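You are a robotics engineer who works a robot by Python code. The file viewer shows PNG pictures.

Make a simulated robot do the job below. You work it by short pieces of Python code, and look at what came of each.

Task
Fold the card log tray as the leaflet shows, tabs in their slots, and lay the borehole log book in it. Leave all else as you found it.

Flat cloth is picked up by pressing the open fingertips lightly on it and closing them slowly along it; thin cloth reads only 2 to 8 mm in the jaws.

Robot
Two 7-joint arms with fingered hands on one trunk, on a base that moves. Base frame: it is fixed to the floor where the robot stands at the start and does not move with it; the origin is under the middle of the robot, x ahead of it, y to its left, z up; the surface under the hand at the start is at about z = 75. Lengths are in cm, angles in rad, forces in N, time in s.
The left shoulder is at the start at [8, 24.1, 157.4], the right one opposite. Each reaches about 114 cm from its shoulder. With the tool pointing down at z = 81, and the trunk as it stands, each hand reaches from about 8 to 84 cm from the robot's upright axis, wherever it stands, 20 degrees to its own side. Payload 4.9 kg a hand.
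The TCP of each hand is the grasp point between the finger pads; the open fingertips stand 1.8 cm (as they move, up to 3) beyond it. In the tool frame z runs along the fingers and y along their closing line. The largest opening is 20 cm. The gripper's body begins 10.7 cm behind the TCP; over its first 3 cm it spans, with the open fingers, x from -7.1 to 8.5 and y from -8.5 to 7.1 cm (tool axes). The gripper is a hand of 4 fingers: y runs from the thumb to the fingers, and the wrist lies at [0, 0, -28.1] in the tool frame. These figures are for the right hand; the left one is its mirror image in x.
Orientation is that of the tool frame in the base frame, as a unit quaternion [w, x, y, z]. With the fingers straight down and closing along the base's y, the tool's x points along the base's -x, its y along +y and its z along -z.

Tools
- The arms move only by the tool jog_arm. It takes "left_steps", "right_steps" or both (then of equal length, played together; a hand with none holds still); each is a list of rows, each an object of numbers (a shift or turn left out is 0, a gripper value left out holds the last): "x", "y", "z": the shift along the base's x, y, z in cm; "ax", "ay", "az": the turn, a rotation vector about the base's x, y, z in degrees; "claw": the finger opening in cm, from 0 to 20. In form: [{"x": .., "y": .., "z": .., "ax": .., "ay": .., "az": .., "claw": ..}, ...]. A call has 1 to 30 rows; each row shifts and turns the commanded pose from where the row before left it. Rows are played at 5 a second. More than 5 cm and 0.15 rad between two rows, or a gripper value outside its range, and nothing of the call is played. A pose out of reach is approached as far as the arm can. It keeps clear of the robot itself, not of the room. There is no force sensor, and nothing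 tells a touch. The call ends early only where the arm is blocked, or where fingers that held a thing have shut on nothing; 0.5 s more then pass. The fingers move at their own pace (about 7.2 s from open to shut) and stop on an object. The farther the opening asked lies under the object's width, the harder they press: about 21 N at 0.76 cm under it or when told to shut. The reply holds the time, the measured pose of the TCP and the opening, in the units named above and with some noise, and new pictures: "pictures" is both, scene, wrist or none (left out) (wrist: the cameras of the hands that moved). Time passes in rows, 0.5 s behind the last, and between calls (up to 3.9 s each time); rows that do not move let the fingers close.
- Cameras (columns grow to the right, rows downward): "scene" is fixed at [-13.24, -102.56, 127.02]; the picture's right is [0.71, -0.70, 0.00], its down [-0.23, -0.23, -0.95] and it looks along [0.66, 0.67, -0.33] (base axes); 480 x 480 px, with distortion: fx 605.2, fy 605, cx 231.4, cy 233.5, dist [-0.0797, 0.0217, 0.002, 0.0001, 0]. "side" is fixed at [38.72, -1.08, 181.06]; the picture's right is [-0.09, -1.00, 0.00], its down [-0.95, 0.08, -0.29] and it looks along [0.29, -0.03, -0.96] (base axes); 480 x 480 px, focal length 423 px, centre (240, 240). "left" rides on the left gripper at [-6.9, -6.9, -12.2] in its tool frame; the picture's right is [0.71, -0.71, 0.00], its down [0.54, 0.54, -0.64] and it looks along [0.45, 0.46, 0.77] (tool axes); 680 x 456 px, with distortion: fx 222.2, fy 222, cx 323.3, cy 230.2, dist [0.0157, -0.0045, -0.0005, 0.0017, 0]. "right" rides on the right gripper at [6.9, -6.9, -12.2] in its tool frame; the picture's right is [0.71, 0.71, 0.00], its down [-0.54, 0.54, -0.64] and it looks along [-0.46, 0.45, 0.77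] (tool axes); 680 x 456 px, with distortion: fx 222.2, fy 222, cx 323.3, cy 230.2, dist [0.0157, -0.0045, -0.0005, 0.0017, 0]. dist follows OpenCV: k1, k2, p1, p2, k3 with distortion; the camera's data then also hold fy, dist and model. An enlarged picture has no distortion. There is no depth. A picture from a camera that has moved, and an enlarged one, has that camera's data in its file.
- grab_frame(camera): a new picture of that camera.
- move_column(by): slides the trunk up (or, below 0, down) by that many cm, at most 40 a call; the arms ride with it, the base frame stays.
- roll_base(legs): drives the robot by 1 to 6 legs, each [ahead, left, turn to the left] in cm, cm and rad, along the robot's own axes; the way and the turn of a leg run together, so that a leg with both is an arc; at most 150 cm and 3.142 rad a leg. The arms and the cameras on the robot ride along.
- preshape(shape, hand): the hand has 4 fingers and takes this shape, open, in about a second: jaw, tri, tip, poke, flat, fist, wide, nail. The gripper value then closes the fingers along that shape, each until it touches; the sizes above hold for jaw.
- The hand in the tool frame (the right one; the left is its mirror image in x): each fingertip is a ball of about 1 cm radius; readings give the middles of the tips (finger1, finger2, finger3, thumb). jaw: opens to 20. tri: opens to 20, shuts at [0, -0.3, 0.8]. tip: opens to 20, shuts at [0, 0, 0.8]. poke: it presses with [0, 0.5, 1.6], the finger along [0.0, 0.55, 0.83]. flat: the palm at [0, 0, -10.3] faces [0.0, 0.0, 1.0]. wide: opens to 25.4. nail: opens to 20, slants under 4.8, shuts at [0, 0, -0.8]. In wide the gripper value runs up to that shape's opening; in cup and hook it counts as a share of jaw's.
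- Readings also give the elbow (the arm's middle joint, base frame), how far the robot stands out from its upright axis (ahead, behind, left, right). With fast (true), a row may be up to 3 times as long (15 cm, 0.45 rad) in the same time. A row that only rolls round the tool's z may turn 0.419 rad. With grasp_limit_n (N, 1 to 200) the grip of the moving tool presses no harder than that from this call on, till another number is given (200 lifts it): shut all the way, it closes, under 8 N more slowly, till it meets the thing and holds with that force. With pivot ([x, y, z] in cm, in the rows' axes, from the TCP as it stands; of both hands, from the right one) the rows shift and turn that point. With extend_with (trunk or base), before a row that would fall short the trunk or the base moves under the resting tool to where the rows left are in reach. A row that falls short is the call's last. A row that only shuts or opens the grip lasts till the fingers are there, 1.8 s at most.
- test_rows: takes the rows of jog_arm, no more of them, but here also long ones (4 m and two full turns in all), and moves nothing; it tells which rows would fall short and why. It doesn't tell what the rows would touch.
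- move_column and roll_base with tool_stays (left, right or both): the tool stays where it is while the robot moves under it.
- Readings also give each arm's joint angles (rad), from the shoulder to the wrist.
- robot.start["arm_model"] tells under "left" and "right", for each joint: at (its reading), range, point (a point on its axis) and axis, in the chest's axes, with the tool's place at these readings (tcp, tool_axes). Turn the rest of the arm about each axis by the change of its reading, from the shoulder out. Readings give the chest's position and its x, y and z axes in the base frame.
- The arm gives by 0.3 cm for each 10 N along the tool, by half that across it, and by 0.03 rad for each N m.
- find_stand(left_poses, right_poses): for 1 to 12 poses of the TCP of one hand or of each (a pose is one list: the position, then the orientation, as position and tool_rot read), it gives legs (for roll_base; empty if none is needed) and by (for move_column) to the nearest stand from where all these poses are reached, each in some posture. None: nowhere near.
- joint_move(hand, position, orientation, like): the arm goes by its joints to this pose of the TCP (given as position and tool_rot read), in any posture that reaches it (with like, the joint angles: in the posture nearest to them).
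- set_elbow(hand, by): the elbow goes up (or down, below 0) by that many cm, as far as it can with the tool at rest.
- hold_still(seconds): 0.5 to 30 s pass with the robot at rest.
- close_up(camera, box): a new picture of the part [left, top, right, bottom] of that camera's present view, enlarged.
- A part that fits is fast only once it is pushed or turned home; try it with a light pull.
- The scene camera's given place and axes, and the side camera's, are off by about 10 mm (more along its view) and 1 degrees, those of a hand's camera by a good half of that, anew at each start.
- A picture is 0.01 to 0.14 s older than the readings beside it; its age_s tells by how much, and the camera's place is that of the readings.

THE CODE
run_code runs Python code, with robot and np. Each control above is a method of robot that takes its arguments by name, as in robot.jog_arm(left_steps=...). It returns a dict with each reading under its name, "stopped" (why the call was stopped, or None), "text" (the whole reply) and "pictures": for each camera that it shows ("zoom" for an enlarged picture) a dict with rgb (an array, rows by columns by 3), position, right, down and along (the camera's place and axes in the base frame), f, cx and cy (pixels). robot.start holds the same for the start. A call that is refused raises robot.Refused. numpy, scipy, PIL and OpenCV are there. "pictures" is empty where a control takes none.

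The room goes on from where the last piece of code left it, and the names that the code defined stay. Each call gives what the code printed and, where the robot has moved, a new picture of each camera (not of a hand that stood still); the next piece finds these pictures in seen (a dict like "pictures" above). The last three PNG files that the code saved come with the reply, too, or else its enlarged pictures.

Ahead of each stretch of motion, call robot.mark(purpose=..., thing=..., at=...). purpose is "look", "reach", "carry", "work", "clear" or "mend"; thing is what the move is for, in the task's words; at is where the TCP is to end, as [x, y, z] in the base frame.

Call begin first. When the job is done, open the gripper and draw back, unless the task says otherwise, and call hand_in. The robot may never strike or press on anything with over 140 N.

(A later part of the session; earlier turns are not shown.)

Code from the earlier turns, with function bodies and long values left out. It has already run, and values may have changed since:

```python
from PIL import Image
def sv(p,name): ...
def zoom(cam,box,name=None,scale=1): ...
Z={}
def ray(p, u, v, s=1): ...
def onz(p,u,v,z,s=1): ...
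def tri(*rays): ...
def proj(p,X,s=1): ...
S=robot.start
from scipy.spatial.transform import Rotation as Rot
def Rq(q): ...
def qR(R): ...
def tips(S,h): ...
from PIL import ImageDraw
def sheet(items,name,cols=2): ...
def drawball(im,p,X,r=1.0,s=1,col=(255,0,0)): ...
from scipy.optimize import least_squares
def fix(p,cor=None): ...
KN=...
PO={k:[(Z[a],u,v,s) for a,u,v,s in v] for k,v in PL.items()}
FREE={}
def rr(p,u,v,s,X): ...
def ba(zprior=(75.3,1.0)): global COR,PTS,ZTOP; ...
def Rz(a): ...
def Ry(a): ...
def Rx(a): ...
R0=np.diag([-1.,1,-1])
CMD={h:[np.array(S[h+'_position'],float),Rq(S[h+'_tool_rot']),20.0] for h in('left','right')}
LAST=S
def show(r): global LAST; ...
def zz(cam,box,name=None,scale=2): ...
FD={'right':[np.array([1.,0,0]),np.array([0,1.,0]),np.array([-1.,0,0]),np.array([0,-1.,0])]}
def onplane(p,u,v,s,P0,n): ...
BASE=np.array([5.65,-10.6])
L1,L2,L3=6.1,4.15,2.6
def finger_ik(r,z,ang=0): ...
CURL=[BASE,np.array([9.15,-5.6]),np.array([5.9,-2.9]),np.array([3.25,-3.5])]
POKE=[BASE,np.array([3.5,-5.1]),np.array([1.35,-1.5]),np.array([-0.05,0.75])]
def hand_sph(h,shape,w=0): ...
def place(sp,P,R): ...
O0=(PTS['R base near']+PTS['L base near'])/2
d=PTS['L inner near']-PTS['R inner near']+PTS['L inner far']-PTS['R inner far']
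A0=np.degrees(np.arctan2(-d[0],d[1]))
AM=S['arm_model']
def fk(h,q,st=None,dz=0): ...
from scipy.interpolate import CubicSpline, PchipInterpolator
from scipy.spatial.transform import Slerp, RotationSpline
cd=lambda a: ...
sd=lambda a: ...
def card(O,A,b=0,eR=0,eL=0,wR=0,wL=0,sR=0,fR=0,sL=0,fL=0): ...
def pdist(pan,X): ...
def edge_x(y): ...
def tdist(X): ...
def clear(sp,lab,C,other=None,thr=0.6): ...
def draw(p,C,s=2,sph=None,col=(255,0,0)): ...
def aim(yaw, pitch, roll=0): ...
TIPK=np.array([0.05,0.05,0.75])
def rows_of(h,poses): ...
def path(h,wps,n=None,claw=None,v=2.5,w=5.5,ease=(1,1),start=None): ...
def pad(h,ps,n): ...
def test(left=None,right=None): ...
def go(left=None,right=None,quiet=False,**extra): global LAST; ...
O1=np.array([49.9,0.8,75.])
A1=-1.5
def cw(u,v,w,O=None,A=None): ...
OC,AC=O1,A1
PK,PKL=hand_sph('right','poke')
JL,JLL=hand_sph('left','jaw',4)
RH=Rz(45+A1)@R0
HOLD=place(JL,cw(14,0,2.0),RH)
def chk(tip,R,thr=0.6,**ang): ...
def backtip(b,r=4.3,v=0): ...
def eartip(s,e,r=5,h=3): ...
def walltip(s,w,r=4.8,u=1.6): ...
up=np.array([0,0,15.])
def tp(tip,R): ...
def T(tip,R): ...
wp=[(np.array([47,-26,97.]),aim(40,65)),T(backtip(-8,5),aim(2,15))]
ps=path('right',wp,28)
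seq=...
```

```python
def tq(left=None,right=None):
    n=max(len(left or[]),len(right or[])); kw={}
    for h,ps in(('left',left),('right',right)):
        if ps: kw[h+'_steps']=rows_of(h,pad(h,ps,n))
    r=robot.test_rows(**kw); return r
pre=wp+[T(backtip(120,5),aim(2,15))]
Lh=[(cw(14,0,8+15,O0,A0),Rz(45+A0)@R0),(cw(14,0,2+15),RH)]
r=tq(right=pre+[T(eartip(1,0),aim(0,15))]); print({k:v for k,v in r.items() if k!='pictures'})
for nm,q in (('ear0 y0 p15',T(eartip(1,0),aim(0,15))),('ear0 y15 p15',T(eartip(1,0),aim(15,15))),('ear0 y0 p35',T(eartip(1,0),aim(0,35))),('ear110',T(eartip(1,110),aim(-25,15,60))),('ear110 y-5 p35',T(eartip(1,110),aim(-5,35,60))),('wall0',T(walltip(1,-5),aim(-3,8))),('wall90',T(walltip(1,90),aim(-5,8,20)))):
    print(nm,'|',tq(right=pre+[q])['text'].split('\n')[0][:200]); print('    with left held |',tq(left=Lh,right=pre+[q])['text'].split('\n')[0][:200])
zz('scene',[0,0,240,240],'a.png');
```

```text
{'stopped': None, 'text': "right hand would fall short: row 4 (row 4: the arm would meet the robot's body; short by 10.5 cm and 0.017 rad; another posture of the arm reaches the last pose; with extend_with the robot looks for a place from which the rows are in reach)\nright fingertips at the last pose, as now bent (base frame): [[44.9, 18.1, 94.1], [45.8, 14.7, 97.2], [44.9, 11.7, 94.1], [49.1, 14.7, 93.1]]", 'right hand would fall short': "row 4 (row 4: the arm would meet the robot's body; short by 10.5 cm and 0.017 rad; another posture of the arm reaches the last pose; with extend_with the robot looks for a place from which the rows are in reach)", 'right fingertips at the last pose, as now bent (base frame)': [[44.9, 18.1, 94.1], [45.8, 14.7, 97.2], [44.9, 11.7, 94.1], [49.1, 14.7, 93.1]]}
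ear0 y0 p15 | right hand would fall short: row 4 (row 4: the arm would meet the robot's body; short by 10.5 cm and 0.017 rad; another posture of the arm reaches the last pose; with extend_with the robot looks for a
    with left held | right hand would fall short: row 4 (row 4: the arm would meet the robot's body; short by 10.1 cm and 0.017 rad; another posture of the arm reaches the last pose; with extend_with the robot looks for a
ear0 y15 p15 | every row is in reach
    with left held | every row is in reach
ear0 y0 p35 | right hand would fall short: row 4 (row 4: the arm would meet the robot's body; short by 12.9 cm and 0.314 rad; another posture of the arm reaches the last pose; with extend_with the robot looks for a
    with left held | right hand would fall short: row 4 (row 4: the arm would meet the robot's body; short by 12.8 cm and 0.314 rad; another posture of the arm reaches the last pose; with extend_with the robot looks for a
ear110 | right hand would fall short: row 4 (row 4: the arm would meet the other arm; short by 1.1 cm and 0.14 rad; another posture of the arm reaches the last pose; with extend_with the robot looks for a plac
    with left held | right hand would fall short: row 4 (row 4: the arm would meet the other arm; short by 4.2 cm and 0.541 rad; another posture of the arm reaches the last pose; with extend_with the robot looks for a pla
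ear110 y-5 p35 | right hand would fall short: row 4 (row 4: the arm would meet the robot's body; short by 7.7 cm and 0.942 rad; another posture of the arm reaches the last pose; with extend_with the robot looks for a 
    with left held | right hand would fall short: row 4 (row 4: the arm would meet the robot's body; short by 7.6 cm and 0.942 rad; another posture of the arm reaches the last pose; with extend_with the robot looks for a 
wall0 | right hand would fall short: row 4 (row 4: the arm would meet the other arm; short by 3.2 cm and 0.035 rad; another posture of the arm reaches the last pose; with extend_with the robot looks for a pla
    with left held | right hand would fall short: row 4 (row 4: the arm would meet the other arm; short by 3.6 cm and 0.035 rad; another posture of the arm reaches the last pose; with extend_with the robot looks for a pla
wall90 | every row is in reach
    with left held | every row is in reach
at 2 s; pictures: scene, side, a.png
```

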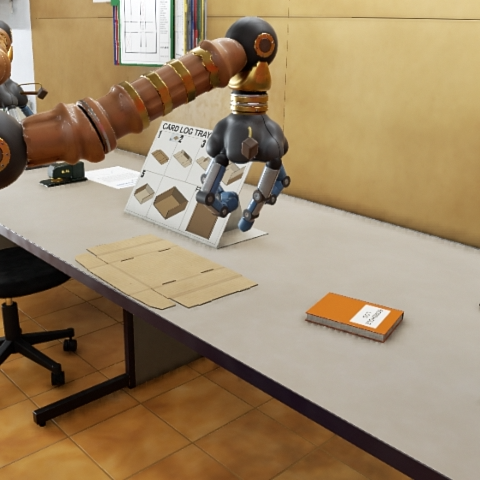

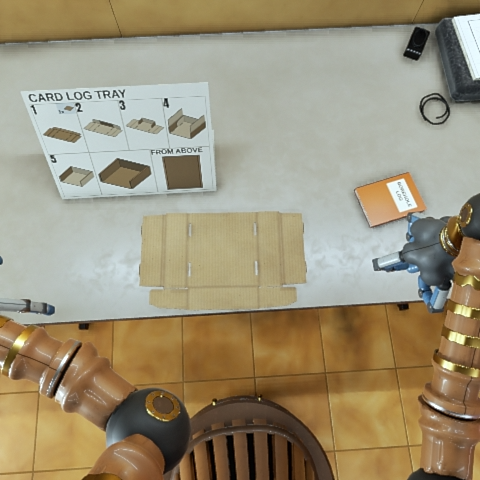

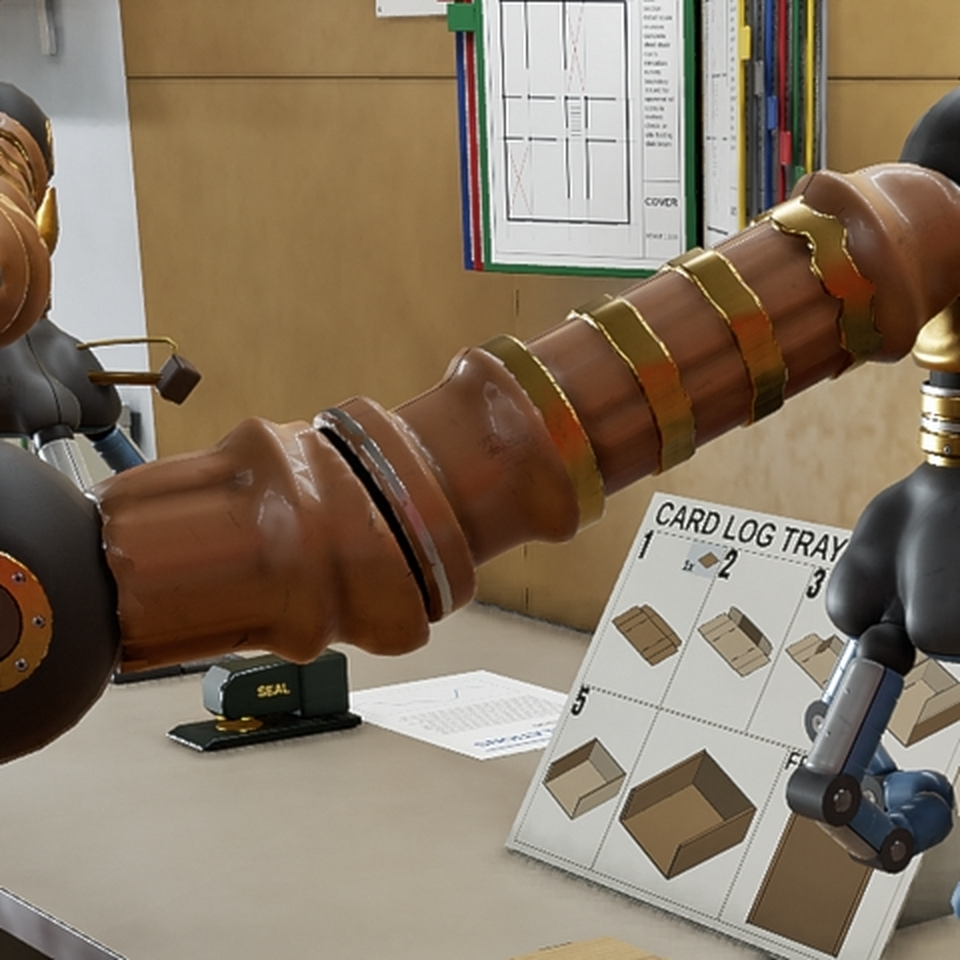

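```python
O1=np.array([edge_x(-11.5)-3.4,-11.5,75.]); OC=O1; HOLD=place(JL,cw(14,0,2.0),RH)
wp=[(np.array([46,-34,96.]),aim(45,60)),T(backtip(-10,5),aim(0,15))]
seq=wp+[T(backtip(120,5),aim(0,15)),T(eartip(-1,0),aim(0,15)),T(eartip(-1,110),aim(35,15,-30)),T(cw(-3,0,3),aim(0,15)),T(eartip(1,0),aim(0,15)),T(eartip(1,110),aim(-25,15,60)),T(walltip(1,-5),aim(-3,8)),T(walltip(1,90),aim(-5,8,20)),T(cw(-3,0,3),aim(0,8)),T(walltip(-1,-5),aim(3,8)),T(walltip(-1,90),aim(5,8,-20))]
print(tq(right=seq)['text'])
def ik(h,P,R,q0,dz=0,fixq=None):
    rg=np.array(AM[h]['range'])
    def f(q):
        p,r,_=fk(h,q,dz=dz); e=[(p-P),30*Rot.from_matrix(r@R.T).as_rotvec(),0.05*(q-q0)]
        if fixq: e.append([30*(q[fixq[0]]-fixq[1])])
        return np.concatenate(e)
    r=least_squares(f,np.clip(q0,rg[:,0]+1e-3,rg[:,1]-1e-3),bounds=(rg[:,0],rg[:,1])); return r.x,np.linalg.norm(r.fun[:6]),fk(h,r.x,dz=dz)[2][3]
for q3 in(0.8,0.4,0,-0.4,-0.8,-1.2):
    print(q3,*ik('left',cw(14,0,7,O0,A0),Rz(45+A0)@R0,np.array(LAST['left_joint angles']),-15,(2,q3)),'|',*ik('left',cw(14,0,2),RH,np.array(LAST['left_joint angles']),-15,(2,q3)))
q=np.array(LAST['right_joint angles']); st=CMD['right']
for s_ in seq:
    for p in path('right',[s_],8,start=st): q,e,el=ik('right',p[0],p[1],q)
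    st=s_; print(q,round(e,2),el-up)
```

```text
every row is in reach
right fingertips at the last pose, as now bent (base frame): [[46.1, -19.3, 94.5], [47.0, -21.3, 98.5], [46.9, -25.3, 96.6], [50.8, -22.0, 95.1]]
0.8 [-0.77  0.71  0.8   1.13 -0.49 -1.66  2.35] 0.00022026307022177507 [ 32.44   4.4  110.21] | [-1.03  0.59  0.8   1.18 -0.41 -1.62  2.63] 0.00022587454487125671 [ 24.63   2.13 106.88]
0.4 [-0.58  0.62  0.4   1.13 -0.23 -1.71  2.5 ] 0.00021316419549601747 [ 33.38   9.51 108.27] | [-0.82  0.51  0.4   1.18 -0.19 -1.66  2.78] 0.00022606210412653608 [ 26.57   6.74 105.32]
0 [-0.35  0.6   0.    1.13 -0.   -1.73  2.64] 0.0002236053348474763 [ 34.83  14.17 107.7 ] | [-0.57  0.49  0.    1.18 -0.   -1.68  2.9 ] 0.00023773090296743706 [ 28.81  10.66 104.88]
-0.4 [-0.13  0.62 -0.4   1.13  0.23 -1.71  2.78] 0.00024166270457192724 [ 36.76  18.66 108.26] | [-0.33  0.51 -0.39  1.19  0.2  -1.66  3.  ] 0.7301647946311939 [ 31.44  14.46 105.26]
-0.8 [ 0.07  0.71 -0.8   1.13  0.49 -1.66  2.93] 0.0002582393775483628 [ 39.38  23.15 110.2 ] | [-0.09  0.57 -0.76  1.19  0.42 -1.6   3.  ] 3.999930841901968 [ 34.4   18.83 106.38]
-1.2 [ 0.19  0.87 -1.18  1.08  0.81 -1.53  3.  ] 1.880242433306445 [ 43.28  27.01 114.66] | [-0.04  0.83 -1.15  0.92  0.88 -1.43  3.  ] 7.444829052824989 [ 41.89  19.04 113.27]
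[ 0.75 -0.24 -0.11  2.09  0.5  -1.74 -1.31] 0.0 [  3.51 -19.29  97.95]
[ 1.15 -0.9  -0.3   1.68  1.68 -0.79 -2.38] 0.0 [ -4.16   6.12 111.47]
[ 1.15 -0.92 -0.44  1.85  1.47 -0.66 -2.14] 0.0 [ -3.93   7.11 112.39]
[ 1.1  -0.75 -0.23  1.85  1.45 -0.81 -1.94] 0.0 [ -3.53   0.74 106.79]
[ 0.84 -0.39 -0.22  1.71  1.3  -1.19 -2.26] 0.0 [ -0.07 -13.62  99.46]
[ 1.14 -0.96 -0.34  1.82  1.57 -0.75 -2.25] 0.0 [ -4.91   7.76 113.5 ]
[ 1.27 -1.1  -0.46  1.66  1.67 -0.73 -2.62] 0.0 [ -1.34  12.87 118.67]
[ 1.56 -1.15 -0.52  1.48  2.14 -0.71 -2.06] 0.0 [  9.54  15.33 120.91]
[ 1.41 -0.97 -0.46  1.36  1.86 -0.92 -2.86] 0.0 [  4.4   10.5  113.97]
[ 1.31 -1.05 -0.48  1.61  1.84 -0.8  -2.37] 0.0 [  0.44  12.12 116.94]
[ 1.16 -0.92 -0.32  1.72  1.75 -0.87 -2.42] 0.0 [ -3.89   6.79 112.03]
[ 1.13 -0.6  -0.26  1.58  1.69 -0.91 -2.19] 0.0 [ -0.43  -3.76 103.24]
[ 1.08 -0.71 -0.28  1.79  1.58 -0.87 -2.4 ] 0.0 [ -3.29  -0.56 105.85]
at 2 s; pictures: scene, side
```

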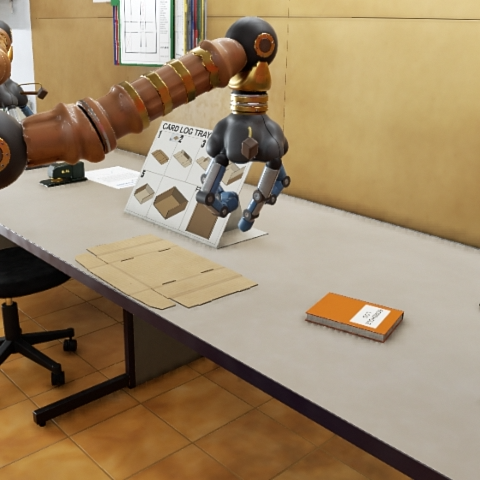

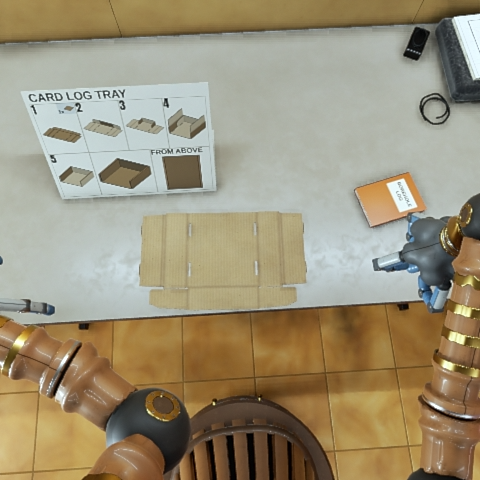

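```python
robot.mark(purpose='reach',thing='card log tray',at=cw(14,0,2.9,O0,A0).round(1).tolist())
r=robot.move_column(by=-10)
for h in CMD: CMD[h][0]=CMD[h][0]+[0,0,-10]
show(r)
Lp=path('left',[(cw(12.5,4,8,O0,A0),Rz(42+A0)@R0),(cw(14,0,2.9,O0,A0),Rz(45+A0)@R0)],29,claw=4)
Rp=path('right',[(np.array([46,-28,82.]),aim(45,60)),tp(cw(-4.8,0,-2.2),aim(0,15))],29)
a=test(left=Lp,right=Rp)
if a['text'].startswith('every row'):
    go(left=Lp,right=Rp)
    Z['l1']=zz('left',[60,0,620,376],'a.png',2); Z['s1']=zz('scene',[110,190,250,330],'b.png',2); S1=LAST
```

```text
t 3.4 stopped None
left [53.75 46.   88.6 ] err [-0.03  0.    0.31] rot [0. 0. 0.] w 19.99 q [-0.653, 0.646, 1.578, 1.829, -0.66, -1.772, 0.489] elb [31.89, 11.29, 111.42]
   tips [[-10.94, -0.01, 0.77], [-0.01, 11.02, 0.78], [10.99, 0.02, 0.85], [0.04, -11.02, 0.83]]
right [ 55.78 -38.5   88.39] err [-0.01 -0.04 -0.07] rot [0. 0. 0.] w 0.02 q [0.541, 0.14, -0.271, 1.859, 0.042, -1.991, -1.827] elb [17.21, -28.22, 103.67]
   tips [[3.43, 0.06, -3.85], [0.05, 3.4, -3.84], [-3.4, 0.01, -3.84], [-0.03, -0.06, 0.79]]
every row is in reach
left fingertips at the last pose, as now bent (base frame): [[81.9, 7.2, 77.3], [66.4, 8.2, 77.3], [65.3, -7.3, 77.2], [80.8, -8.4, 77.3]]
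right fingertips at the last pose, as now bent (base frame): [[40.2, -8.1, 74.0], [41.2, -11.5, 77.3], [40.2, -14.9, 74.0], [44.7, -11.5, 72.8]]
t 11.8 stopped None
left [73.51 -0.02 78.08] err [-0.16  0.19  0.18] rot [-0.17 -0.19 -0.05] w 4.15 q [-0.871, 0.96, 1.543, 0.922, -1.044, -1.23, 2.152] elb [34.82, -1.47, 121.8]
   tips [[-2.9, -0.04, 0.78], [0.04, 2.92, 0.81], [2.86, 0.01, 0.85], [-0.02, -2.94, 0.74]]
right [ 43.92 -11.46  73.07] err [-0.2  -0.04  0.12] rot [-0.01  0.4  -0.11] w 0.02 q [-0.312, -0.524, -0.213, 1.497, 1.031, 0.604, -0.918] elb [-10.08, -29.07, 106.82]
   tips [[3.43, 0.06, -3.85], [0.05, 3.4, -3.84], [-3.4, 0.01, -3.84], [-0.03, -0.06, 0.79]]
at 12 s; pictures: scene, right, left, side, a.png, b.png
```

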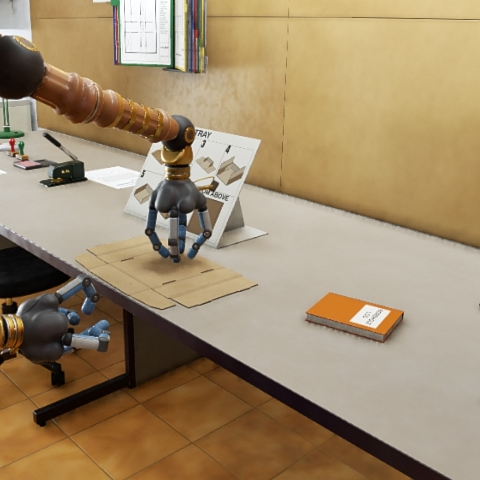

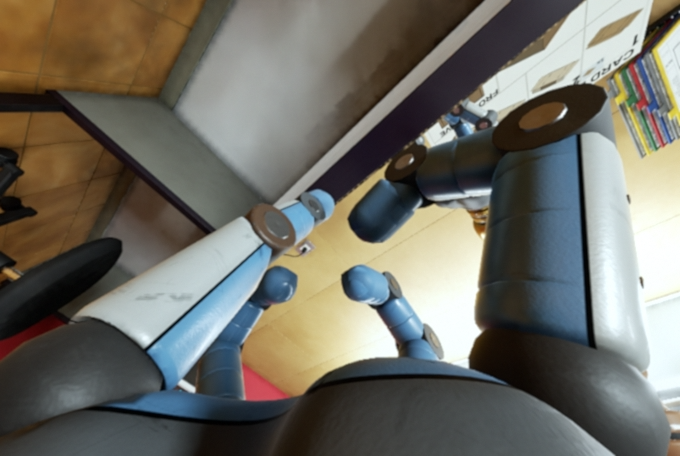

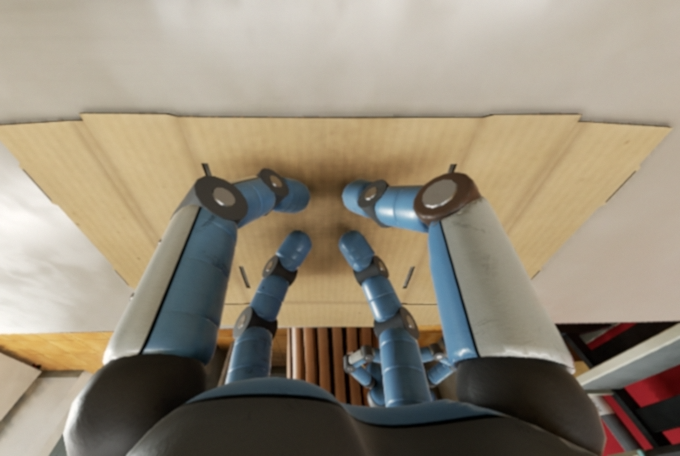

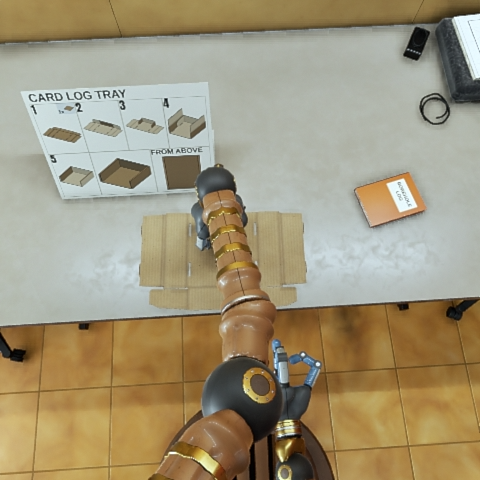

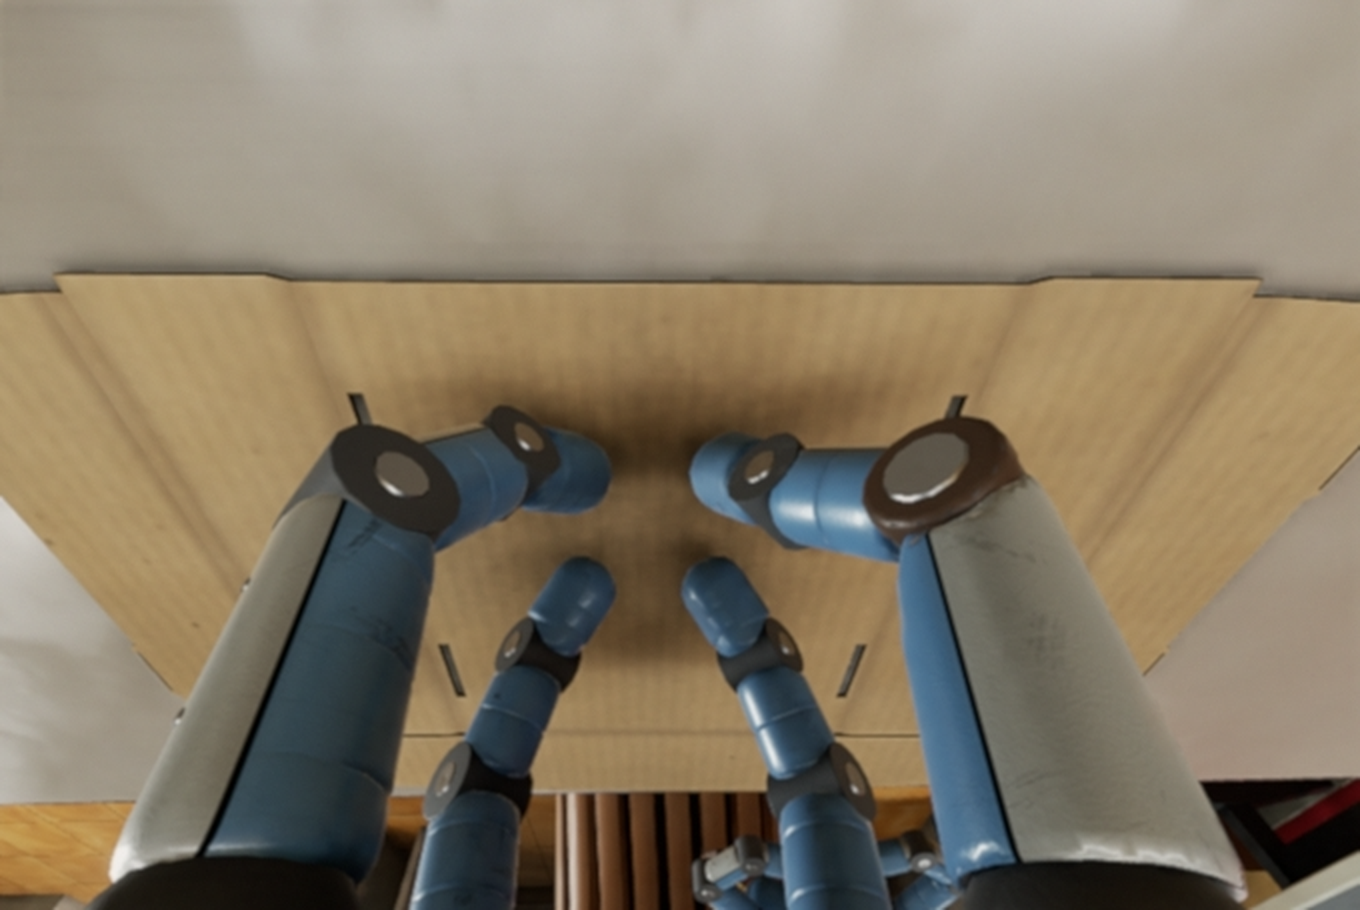

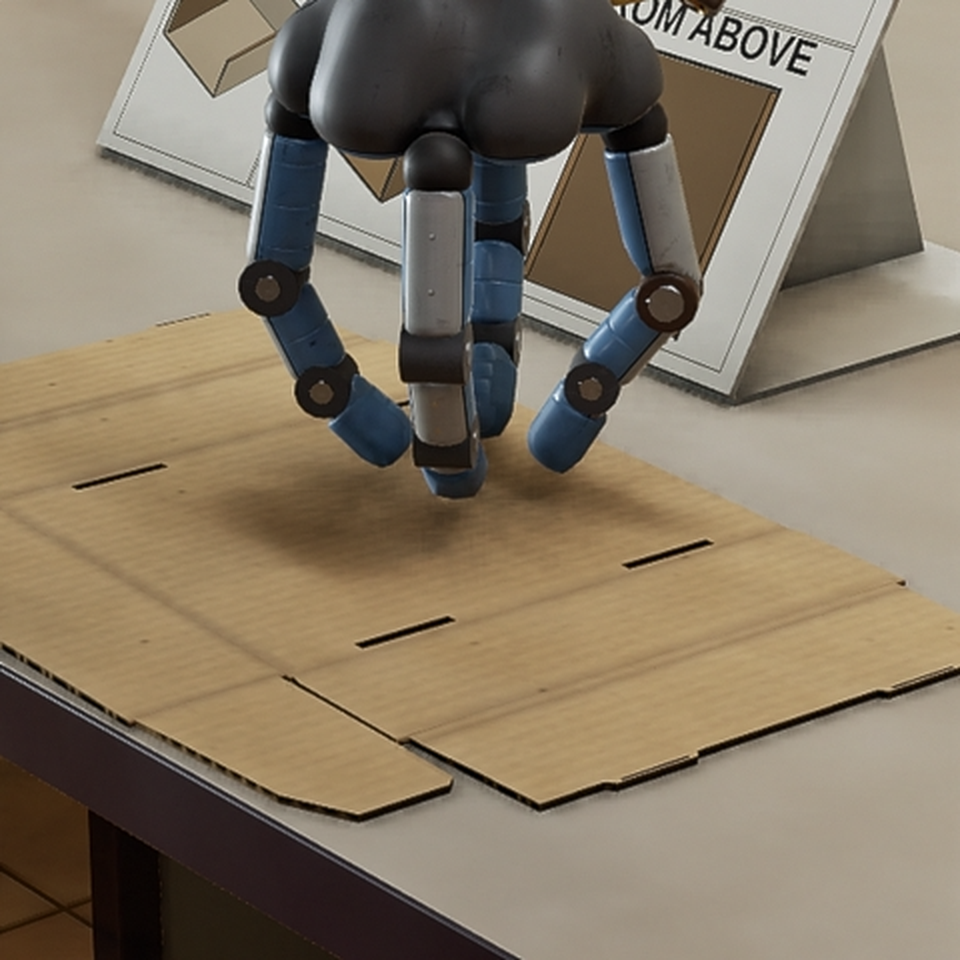

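```python
TL1=tips(S1,'left'); TR1=tips(S1,'right')
KN+= [(Z['l1'],570,471,2,TL1[0],.08),(Z['l1'],584,589,2,TL1[1],.08),(Z['l1'],714,589,2,TL1[2],.08),(Z['l1'],730,474,2,TL1[3],.08),
      (Z['s1'],382,436,2,TL1[1],.08),(Z['s1'],558,442,2,TL1[3],.08),(Z['s1'],454,467,2,TL1[2],.1)]
for k,uv in {'L wall far':(55,275),'R wall far':(1260,280),'slotLfar a':(354,394),'slotRfar a':(960,396),'slotLn a':(444,644),'slotLn b':(462,696),'slotRnear a':(861,645),'slotRnear b':(841,696)}.items(): PO[k].append((Z['l1'],*uv,2))
ba()
O0=(PTS['R base near']+PTS['L base near'])/2; O0[2]=75.0; print(O0)
draw(Z['l1'],card(O0,A0),2,TL1).save('a.png')
p=zz('scene',[20,260,140,380]); draw(p,None,2,TR1).save('b.png'); Z['s1r']=p
p=zz('side',[250,310,330,390]); draw(p,None,2,TR1).save('c.png'); Z['d1r']=p
Pl,Rl=np.array(S1['left_position']),Rq(S1['left_tool_rot']); n=Rl@FD['left'][2]
print([Rl.T@(onplane(fix(Z['s1']),u,v,2,Pl+n*o,n)-Pl) for u,v,o in [(266,289,1.3),(319,392,1.15),(665,301,1.4),(590,389,1.2)]])
```

```text
rms 0.6362358055693392 ztop 75.27758619718772 sd [0.04 0.07 0.06]
{'scene': array([ 0.83, -1.05, -1.15,  0.29,  0.67, -1.1 ]), 'side': array([ 0.45,  0.16, -0.63,  0.65,  0.1 , -0.06]), 'right': array([ 0.12,  0.8 ,  1.1 , -0.25,  0.75, -0.1 ]), 'left': array([-0.09, -0.35, -0.  ,  0.35,  0.02, -0.21])}
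[59.75  0.75 75.  ]
[array([ 1.3 ,  6.72, -4.77]), array([ 1.15,  5.  , -1.04]), array([ 1.4 , -7.01, -4.95]), array([ 1.2 , -4.41, -1.59])]
at 12 s; pictures: a.png, b.png, c.png
```

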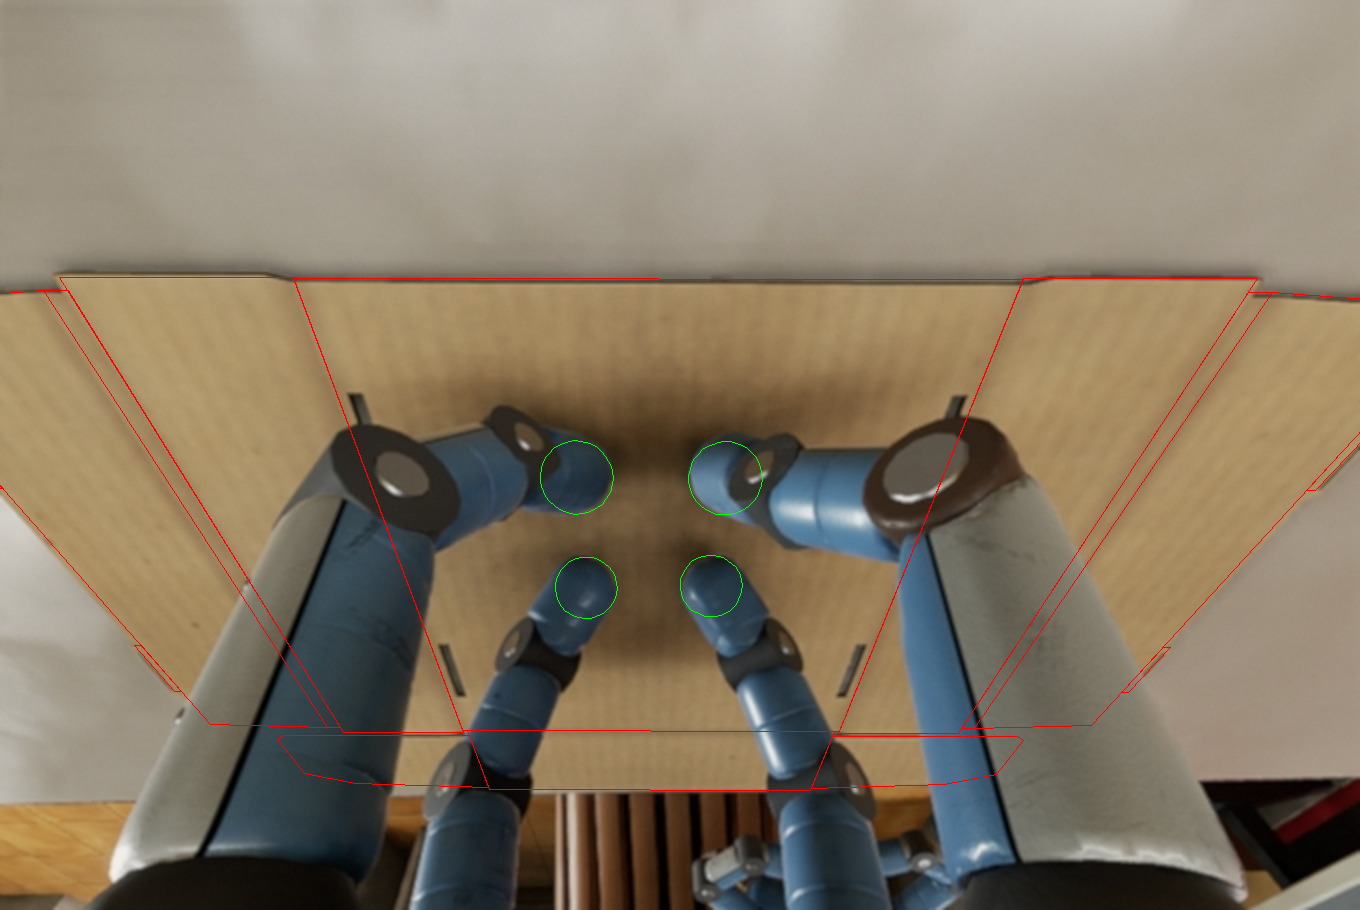

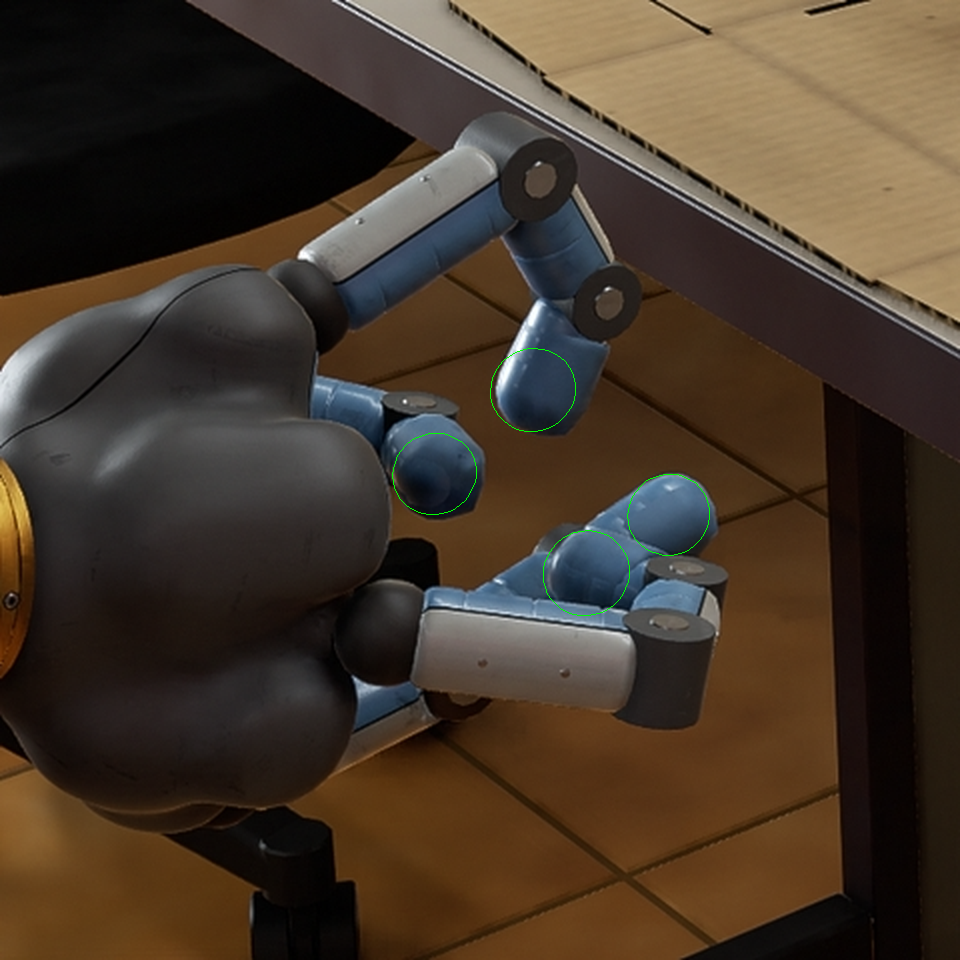

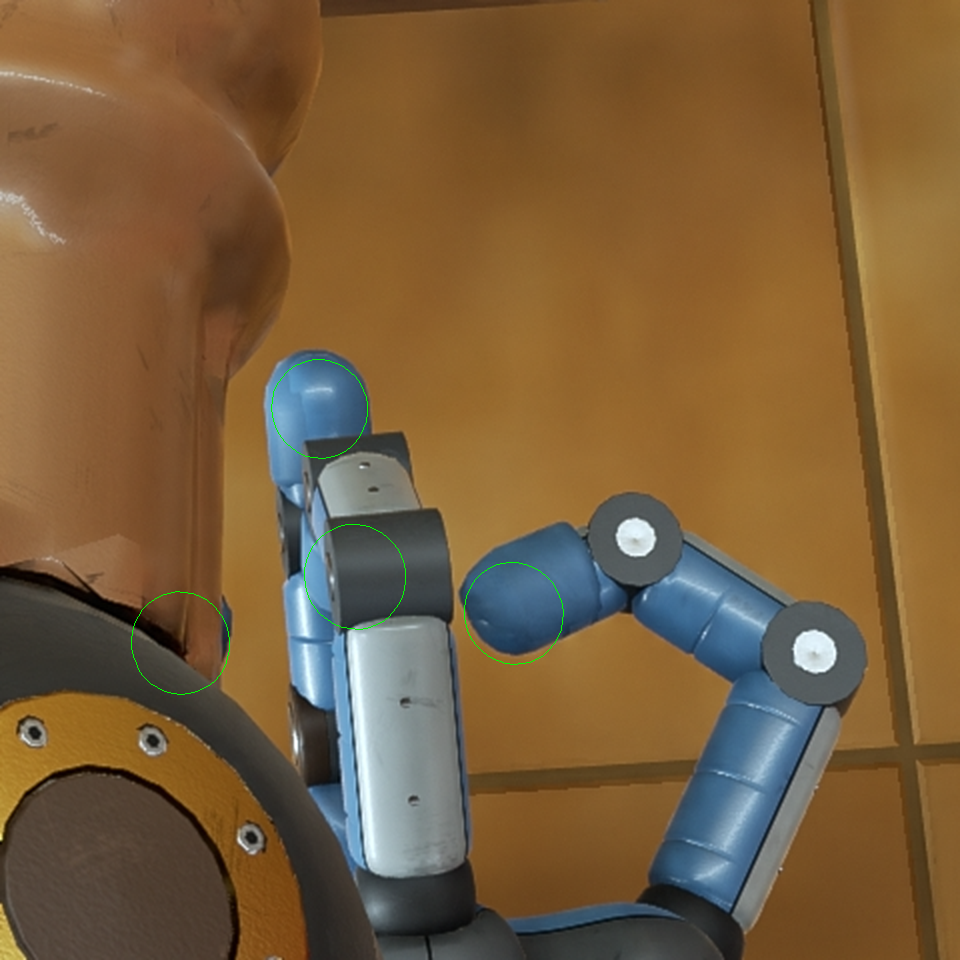

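```python
KN+=[(Z['s1r'],672,516,2,TR1[3],.08),(Z['d1r'],318,400,2,TR1[3],.08),(Z['d1r'],513,603,2,TR1[2],.1)]
ba()
print([onz(fix(p),u,v,75,2) for p,u,v in ((Z['sR'],0,943),(Z['sR'],950,885),(Z['hR'],0,757))])
P=CMD['left'][0].copy(); zp=P[2]-1.35
tgt=cw(14,0,0); tgt[2]=zp
robot.mark(purpose='work',thing='card log tray: slide it over the table edge',at=tgt.round(1).tolist())
dn=path('left',[(np.array([P[0],P[1],zp]),None)],4)
dr=path('left',[(tgt,RH)],14,start=dn[-1])
go(left=dn+dr)
S2=LAST
Z['l2']=zz('left',[60,0,620,376]); draw(Z['l2'],card(O1,A1),2).save('a.png')
Z['s2']=zz('scene',[50,200,270,420]); draw(Z['s2'],card(O1,A1),2).save('b.png')
Z['d2']=zz('side',[180,210,370,400]); draw(Z['d2'],card(O1,A1),2).save('c.png')
```

```text
rms 0.6421316972972135 ztop 75.26845951647822 sd [0.04 0.06 0.06]
{'scene': array([ 0.81, -1.09, -1.26,  0.27,  0.67, -1.07]), 'side': array([ 0.34,  0.01, -0.7 ,  0.55,  0.16, -0.05]), 'right': array([ 0.11,  0.79,  1.06, -0.21,  0.78, -0.07]), 'left': array([-0.09, -0.34,  0.02,  0.32,  0.02, -0.19])}
[array([53.48,  4.52, 75.  ]), array([ 52.72, -22.96,  75.  ]), array([ 52.51, -28.33,  75.  ])]
t 15.8 stopped None
left [ 63.72 -11.71  77.08] err [0.07 0.16 0.53] rot [ 0.08 -0.21 -0.17] w 4.1 q [-1.192, 0.953, 1.651, 1.073, -1.042, -1.227, 2.327] elb [25.07, -7.9, 121.1]
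   tips [[-2.98, -0.01, 0.87], [-0.1, 3.03, 0.77], [3.01, -0.12, 0.73], [0.02, -3.09, 0.8]]
right [ 43.92 -11.43  73.12] err [-0.2  -0.01  0.17] rot [ 0.28  0.11 -0.09] w 0.02 q [-0.319, -0.522, -0.211, 1.496, 1.028, 0.607, -0.906] elb [-10.2, -29.2, 106.59]
   tips [[3.43, 0.06, -3.85], [0.05, 3.4, -3.84], [-3.4, 0.01, -3.84], [-0.03, -0.06, 0.79]]
at 16 s; pictures: scene, left, side, a.png, b.png, c.png
```

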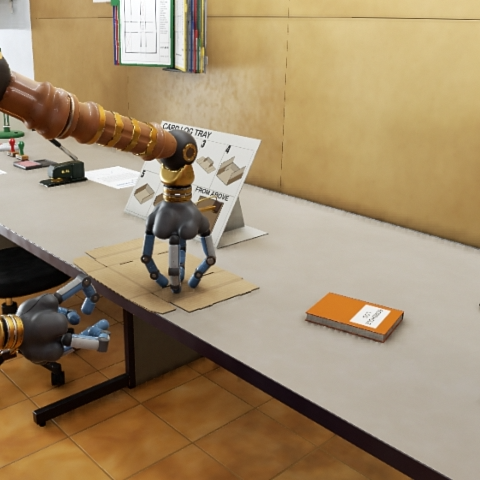

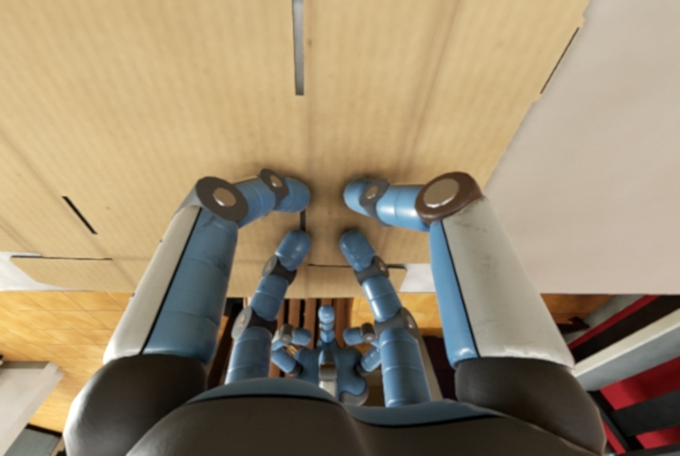

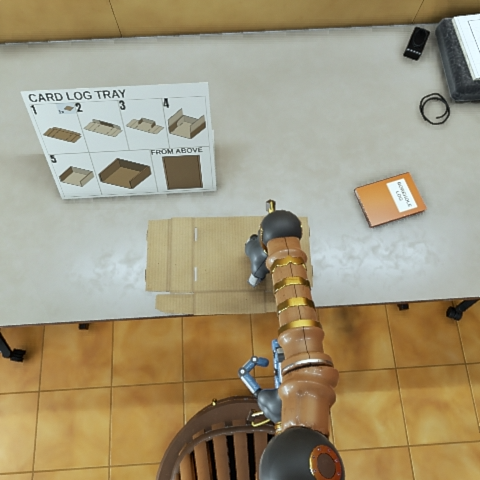

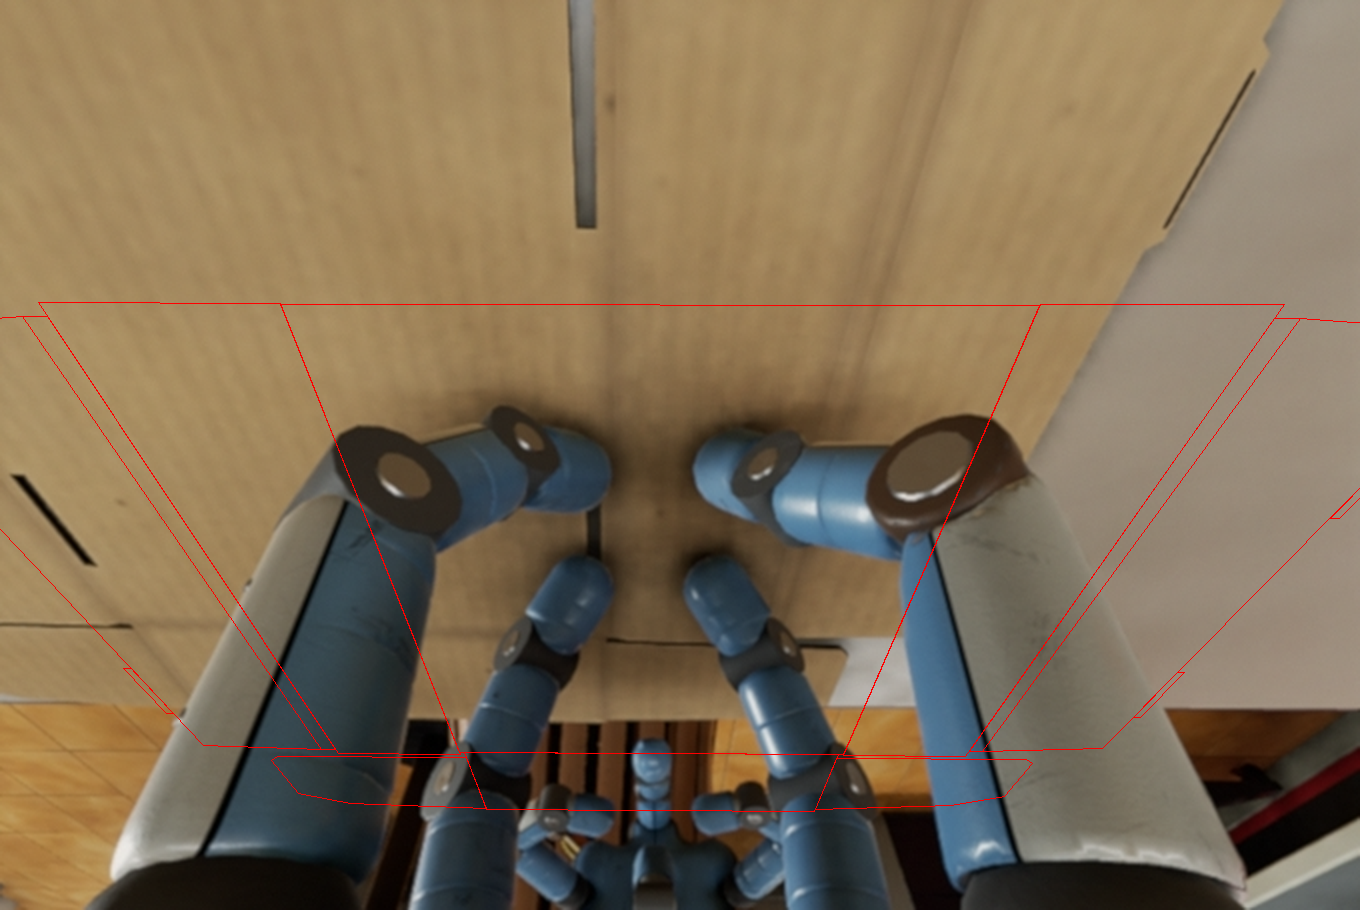

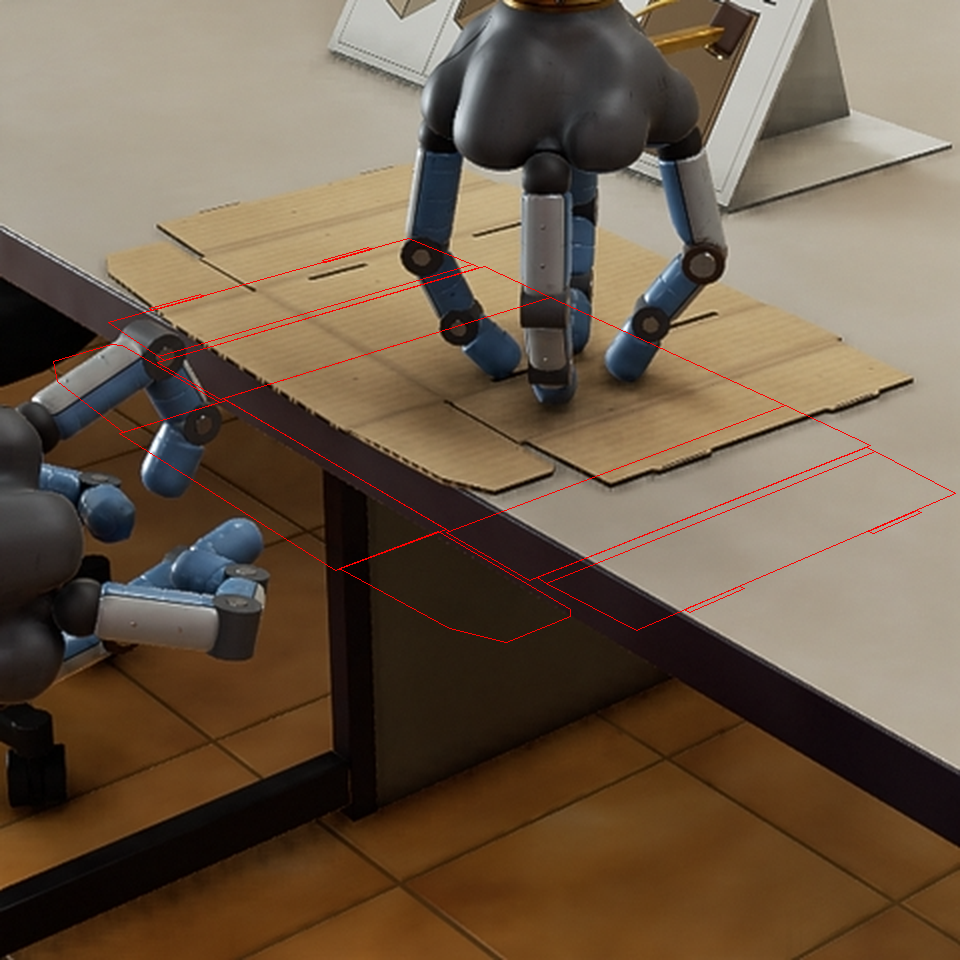

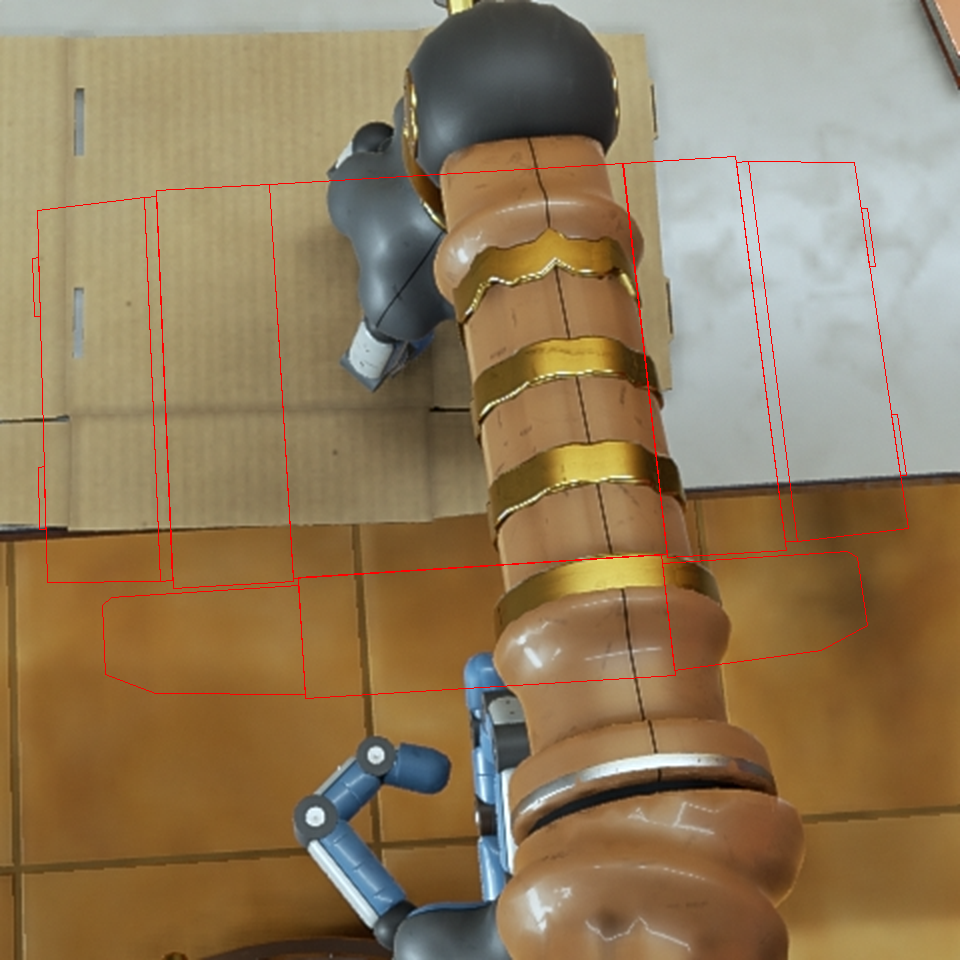

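```python
def fitpose(obs,x0):
    def f(x): return np.concatenate([rr(fix(p),a,b,s,cw(u,v,.28,x[:2],x[2])) for p,a,b,s,u,v in obs])
    r=least_squares(f,x0); print('fit',r.x,'rms',np.sqrt(np.mean(r.fun**2))); return np.array([*r.x[:2],75.]),r.x[2]
O2,A2=fitpose([(Z['d2'],79,88,2,17.45,8.66),(Z['d2'],78,358,2,3.03,8.66),(Z['d2'],645,34,2,19.74,-21.35),(Z['d2'],673,389,2,.7,-21.35),(Z['s2'],913,379,2,19.74,-21.35),(Z['s2'],610,482,2,.7,-21.35),(Z['s2'],157,225,2,.7,21.35),(Z['l2'],586,228,2,13.82,-8.66)],[58,-1,0])
def seqfor():
    return [tp(backtip(-10,5),aim(0,15)),tp(backtip(120,5),aim(0,15)),tp(eartip(-1,0),aim(0,15)),tp(eartip(-1,110),aim(35,15,-30)),tp(cw(-3,0,3),aim(0,15)),tp(eartip(1,0),aim(0,15)),tp(eartip(1,110),aim(-25,15,60)),tp(walltip(1,-5),aim(-3,8)),tp(walltip(1,90),aim(-5,8,20)),tp(cw(-3,0,3),aim(0,8)),tp(walltip(-1,-5),aim(3,8)),tp(walltip(-1,90),aim(5,8,-20))]
for y in(-1,-3,-5,-7,-9,-11.5):
    OC=np.array([edge_x(y)-3.4,y,75.]); print(y,tq(right=seqfor())['text'].split('\n')[0][:170])
```

```text
fit [58.42 -0.81 -3.64] rms 0.04006179016305824
-1 every row is in reach
-3 every row is in reach
-5 every row is in reach
-7 every row is in reach
-9 every row is in reach
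-11.5 every row is in reach
at 16 s; pictures: scene, side
```

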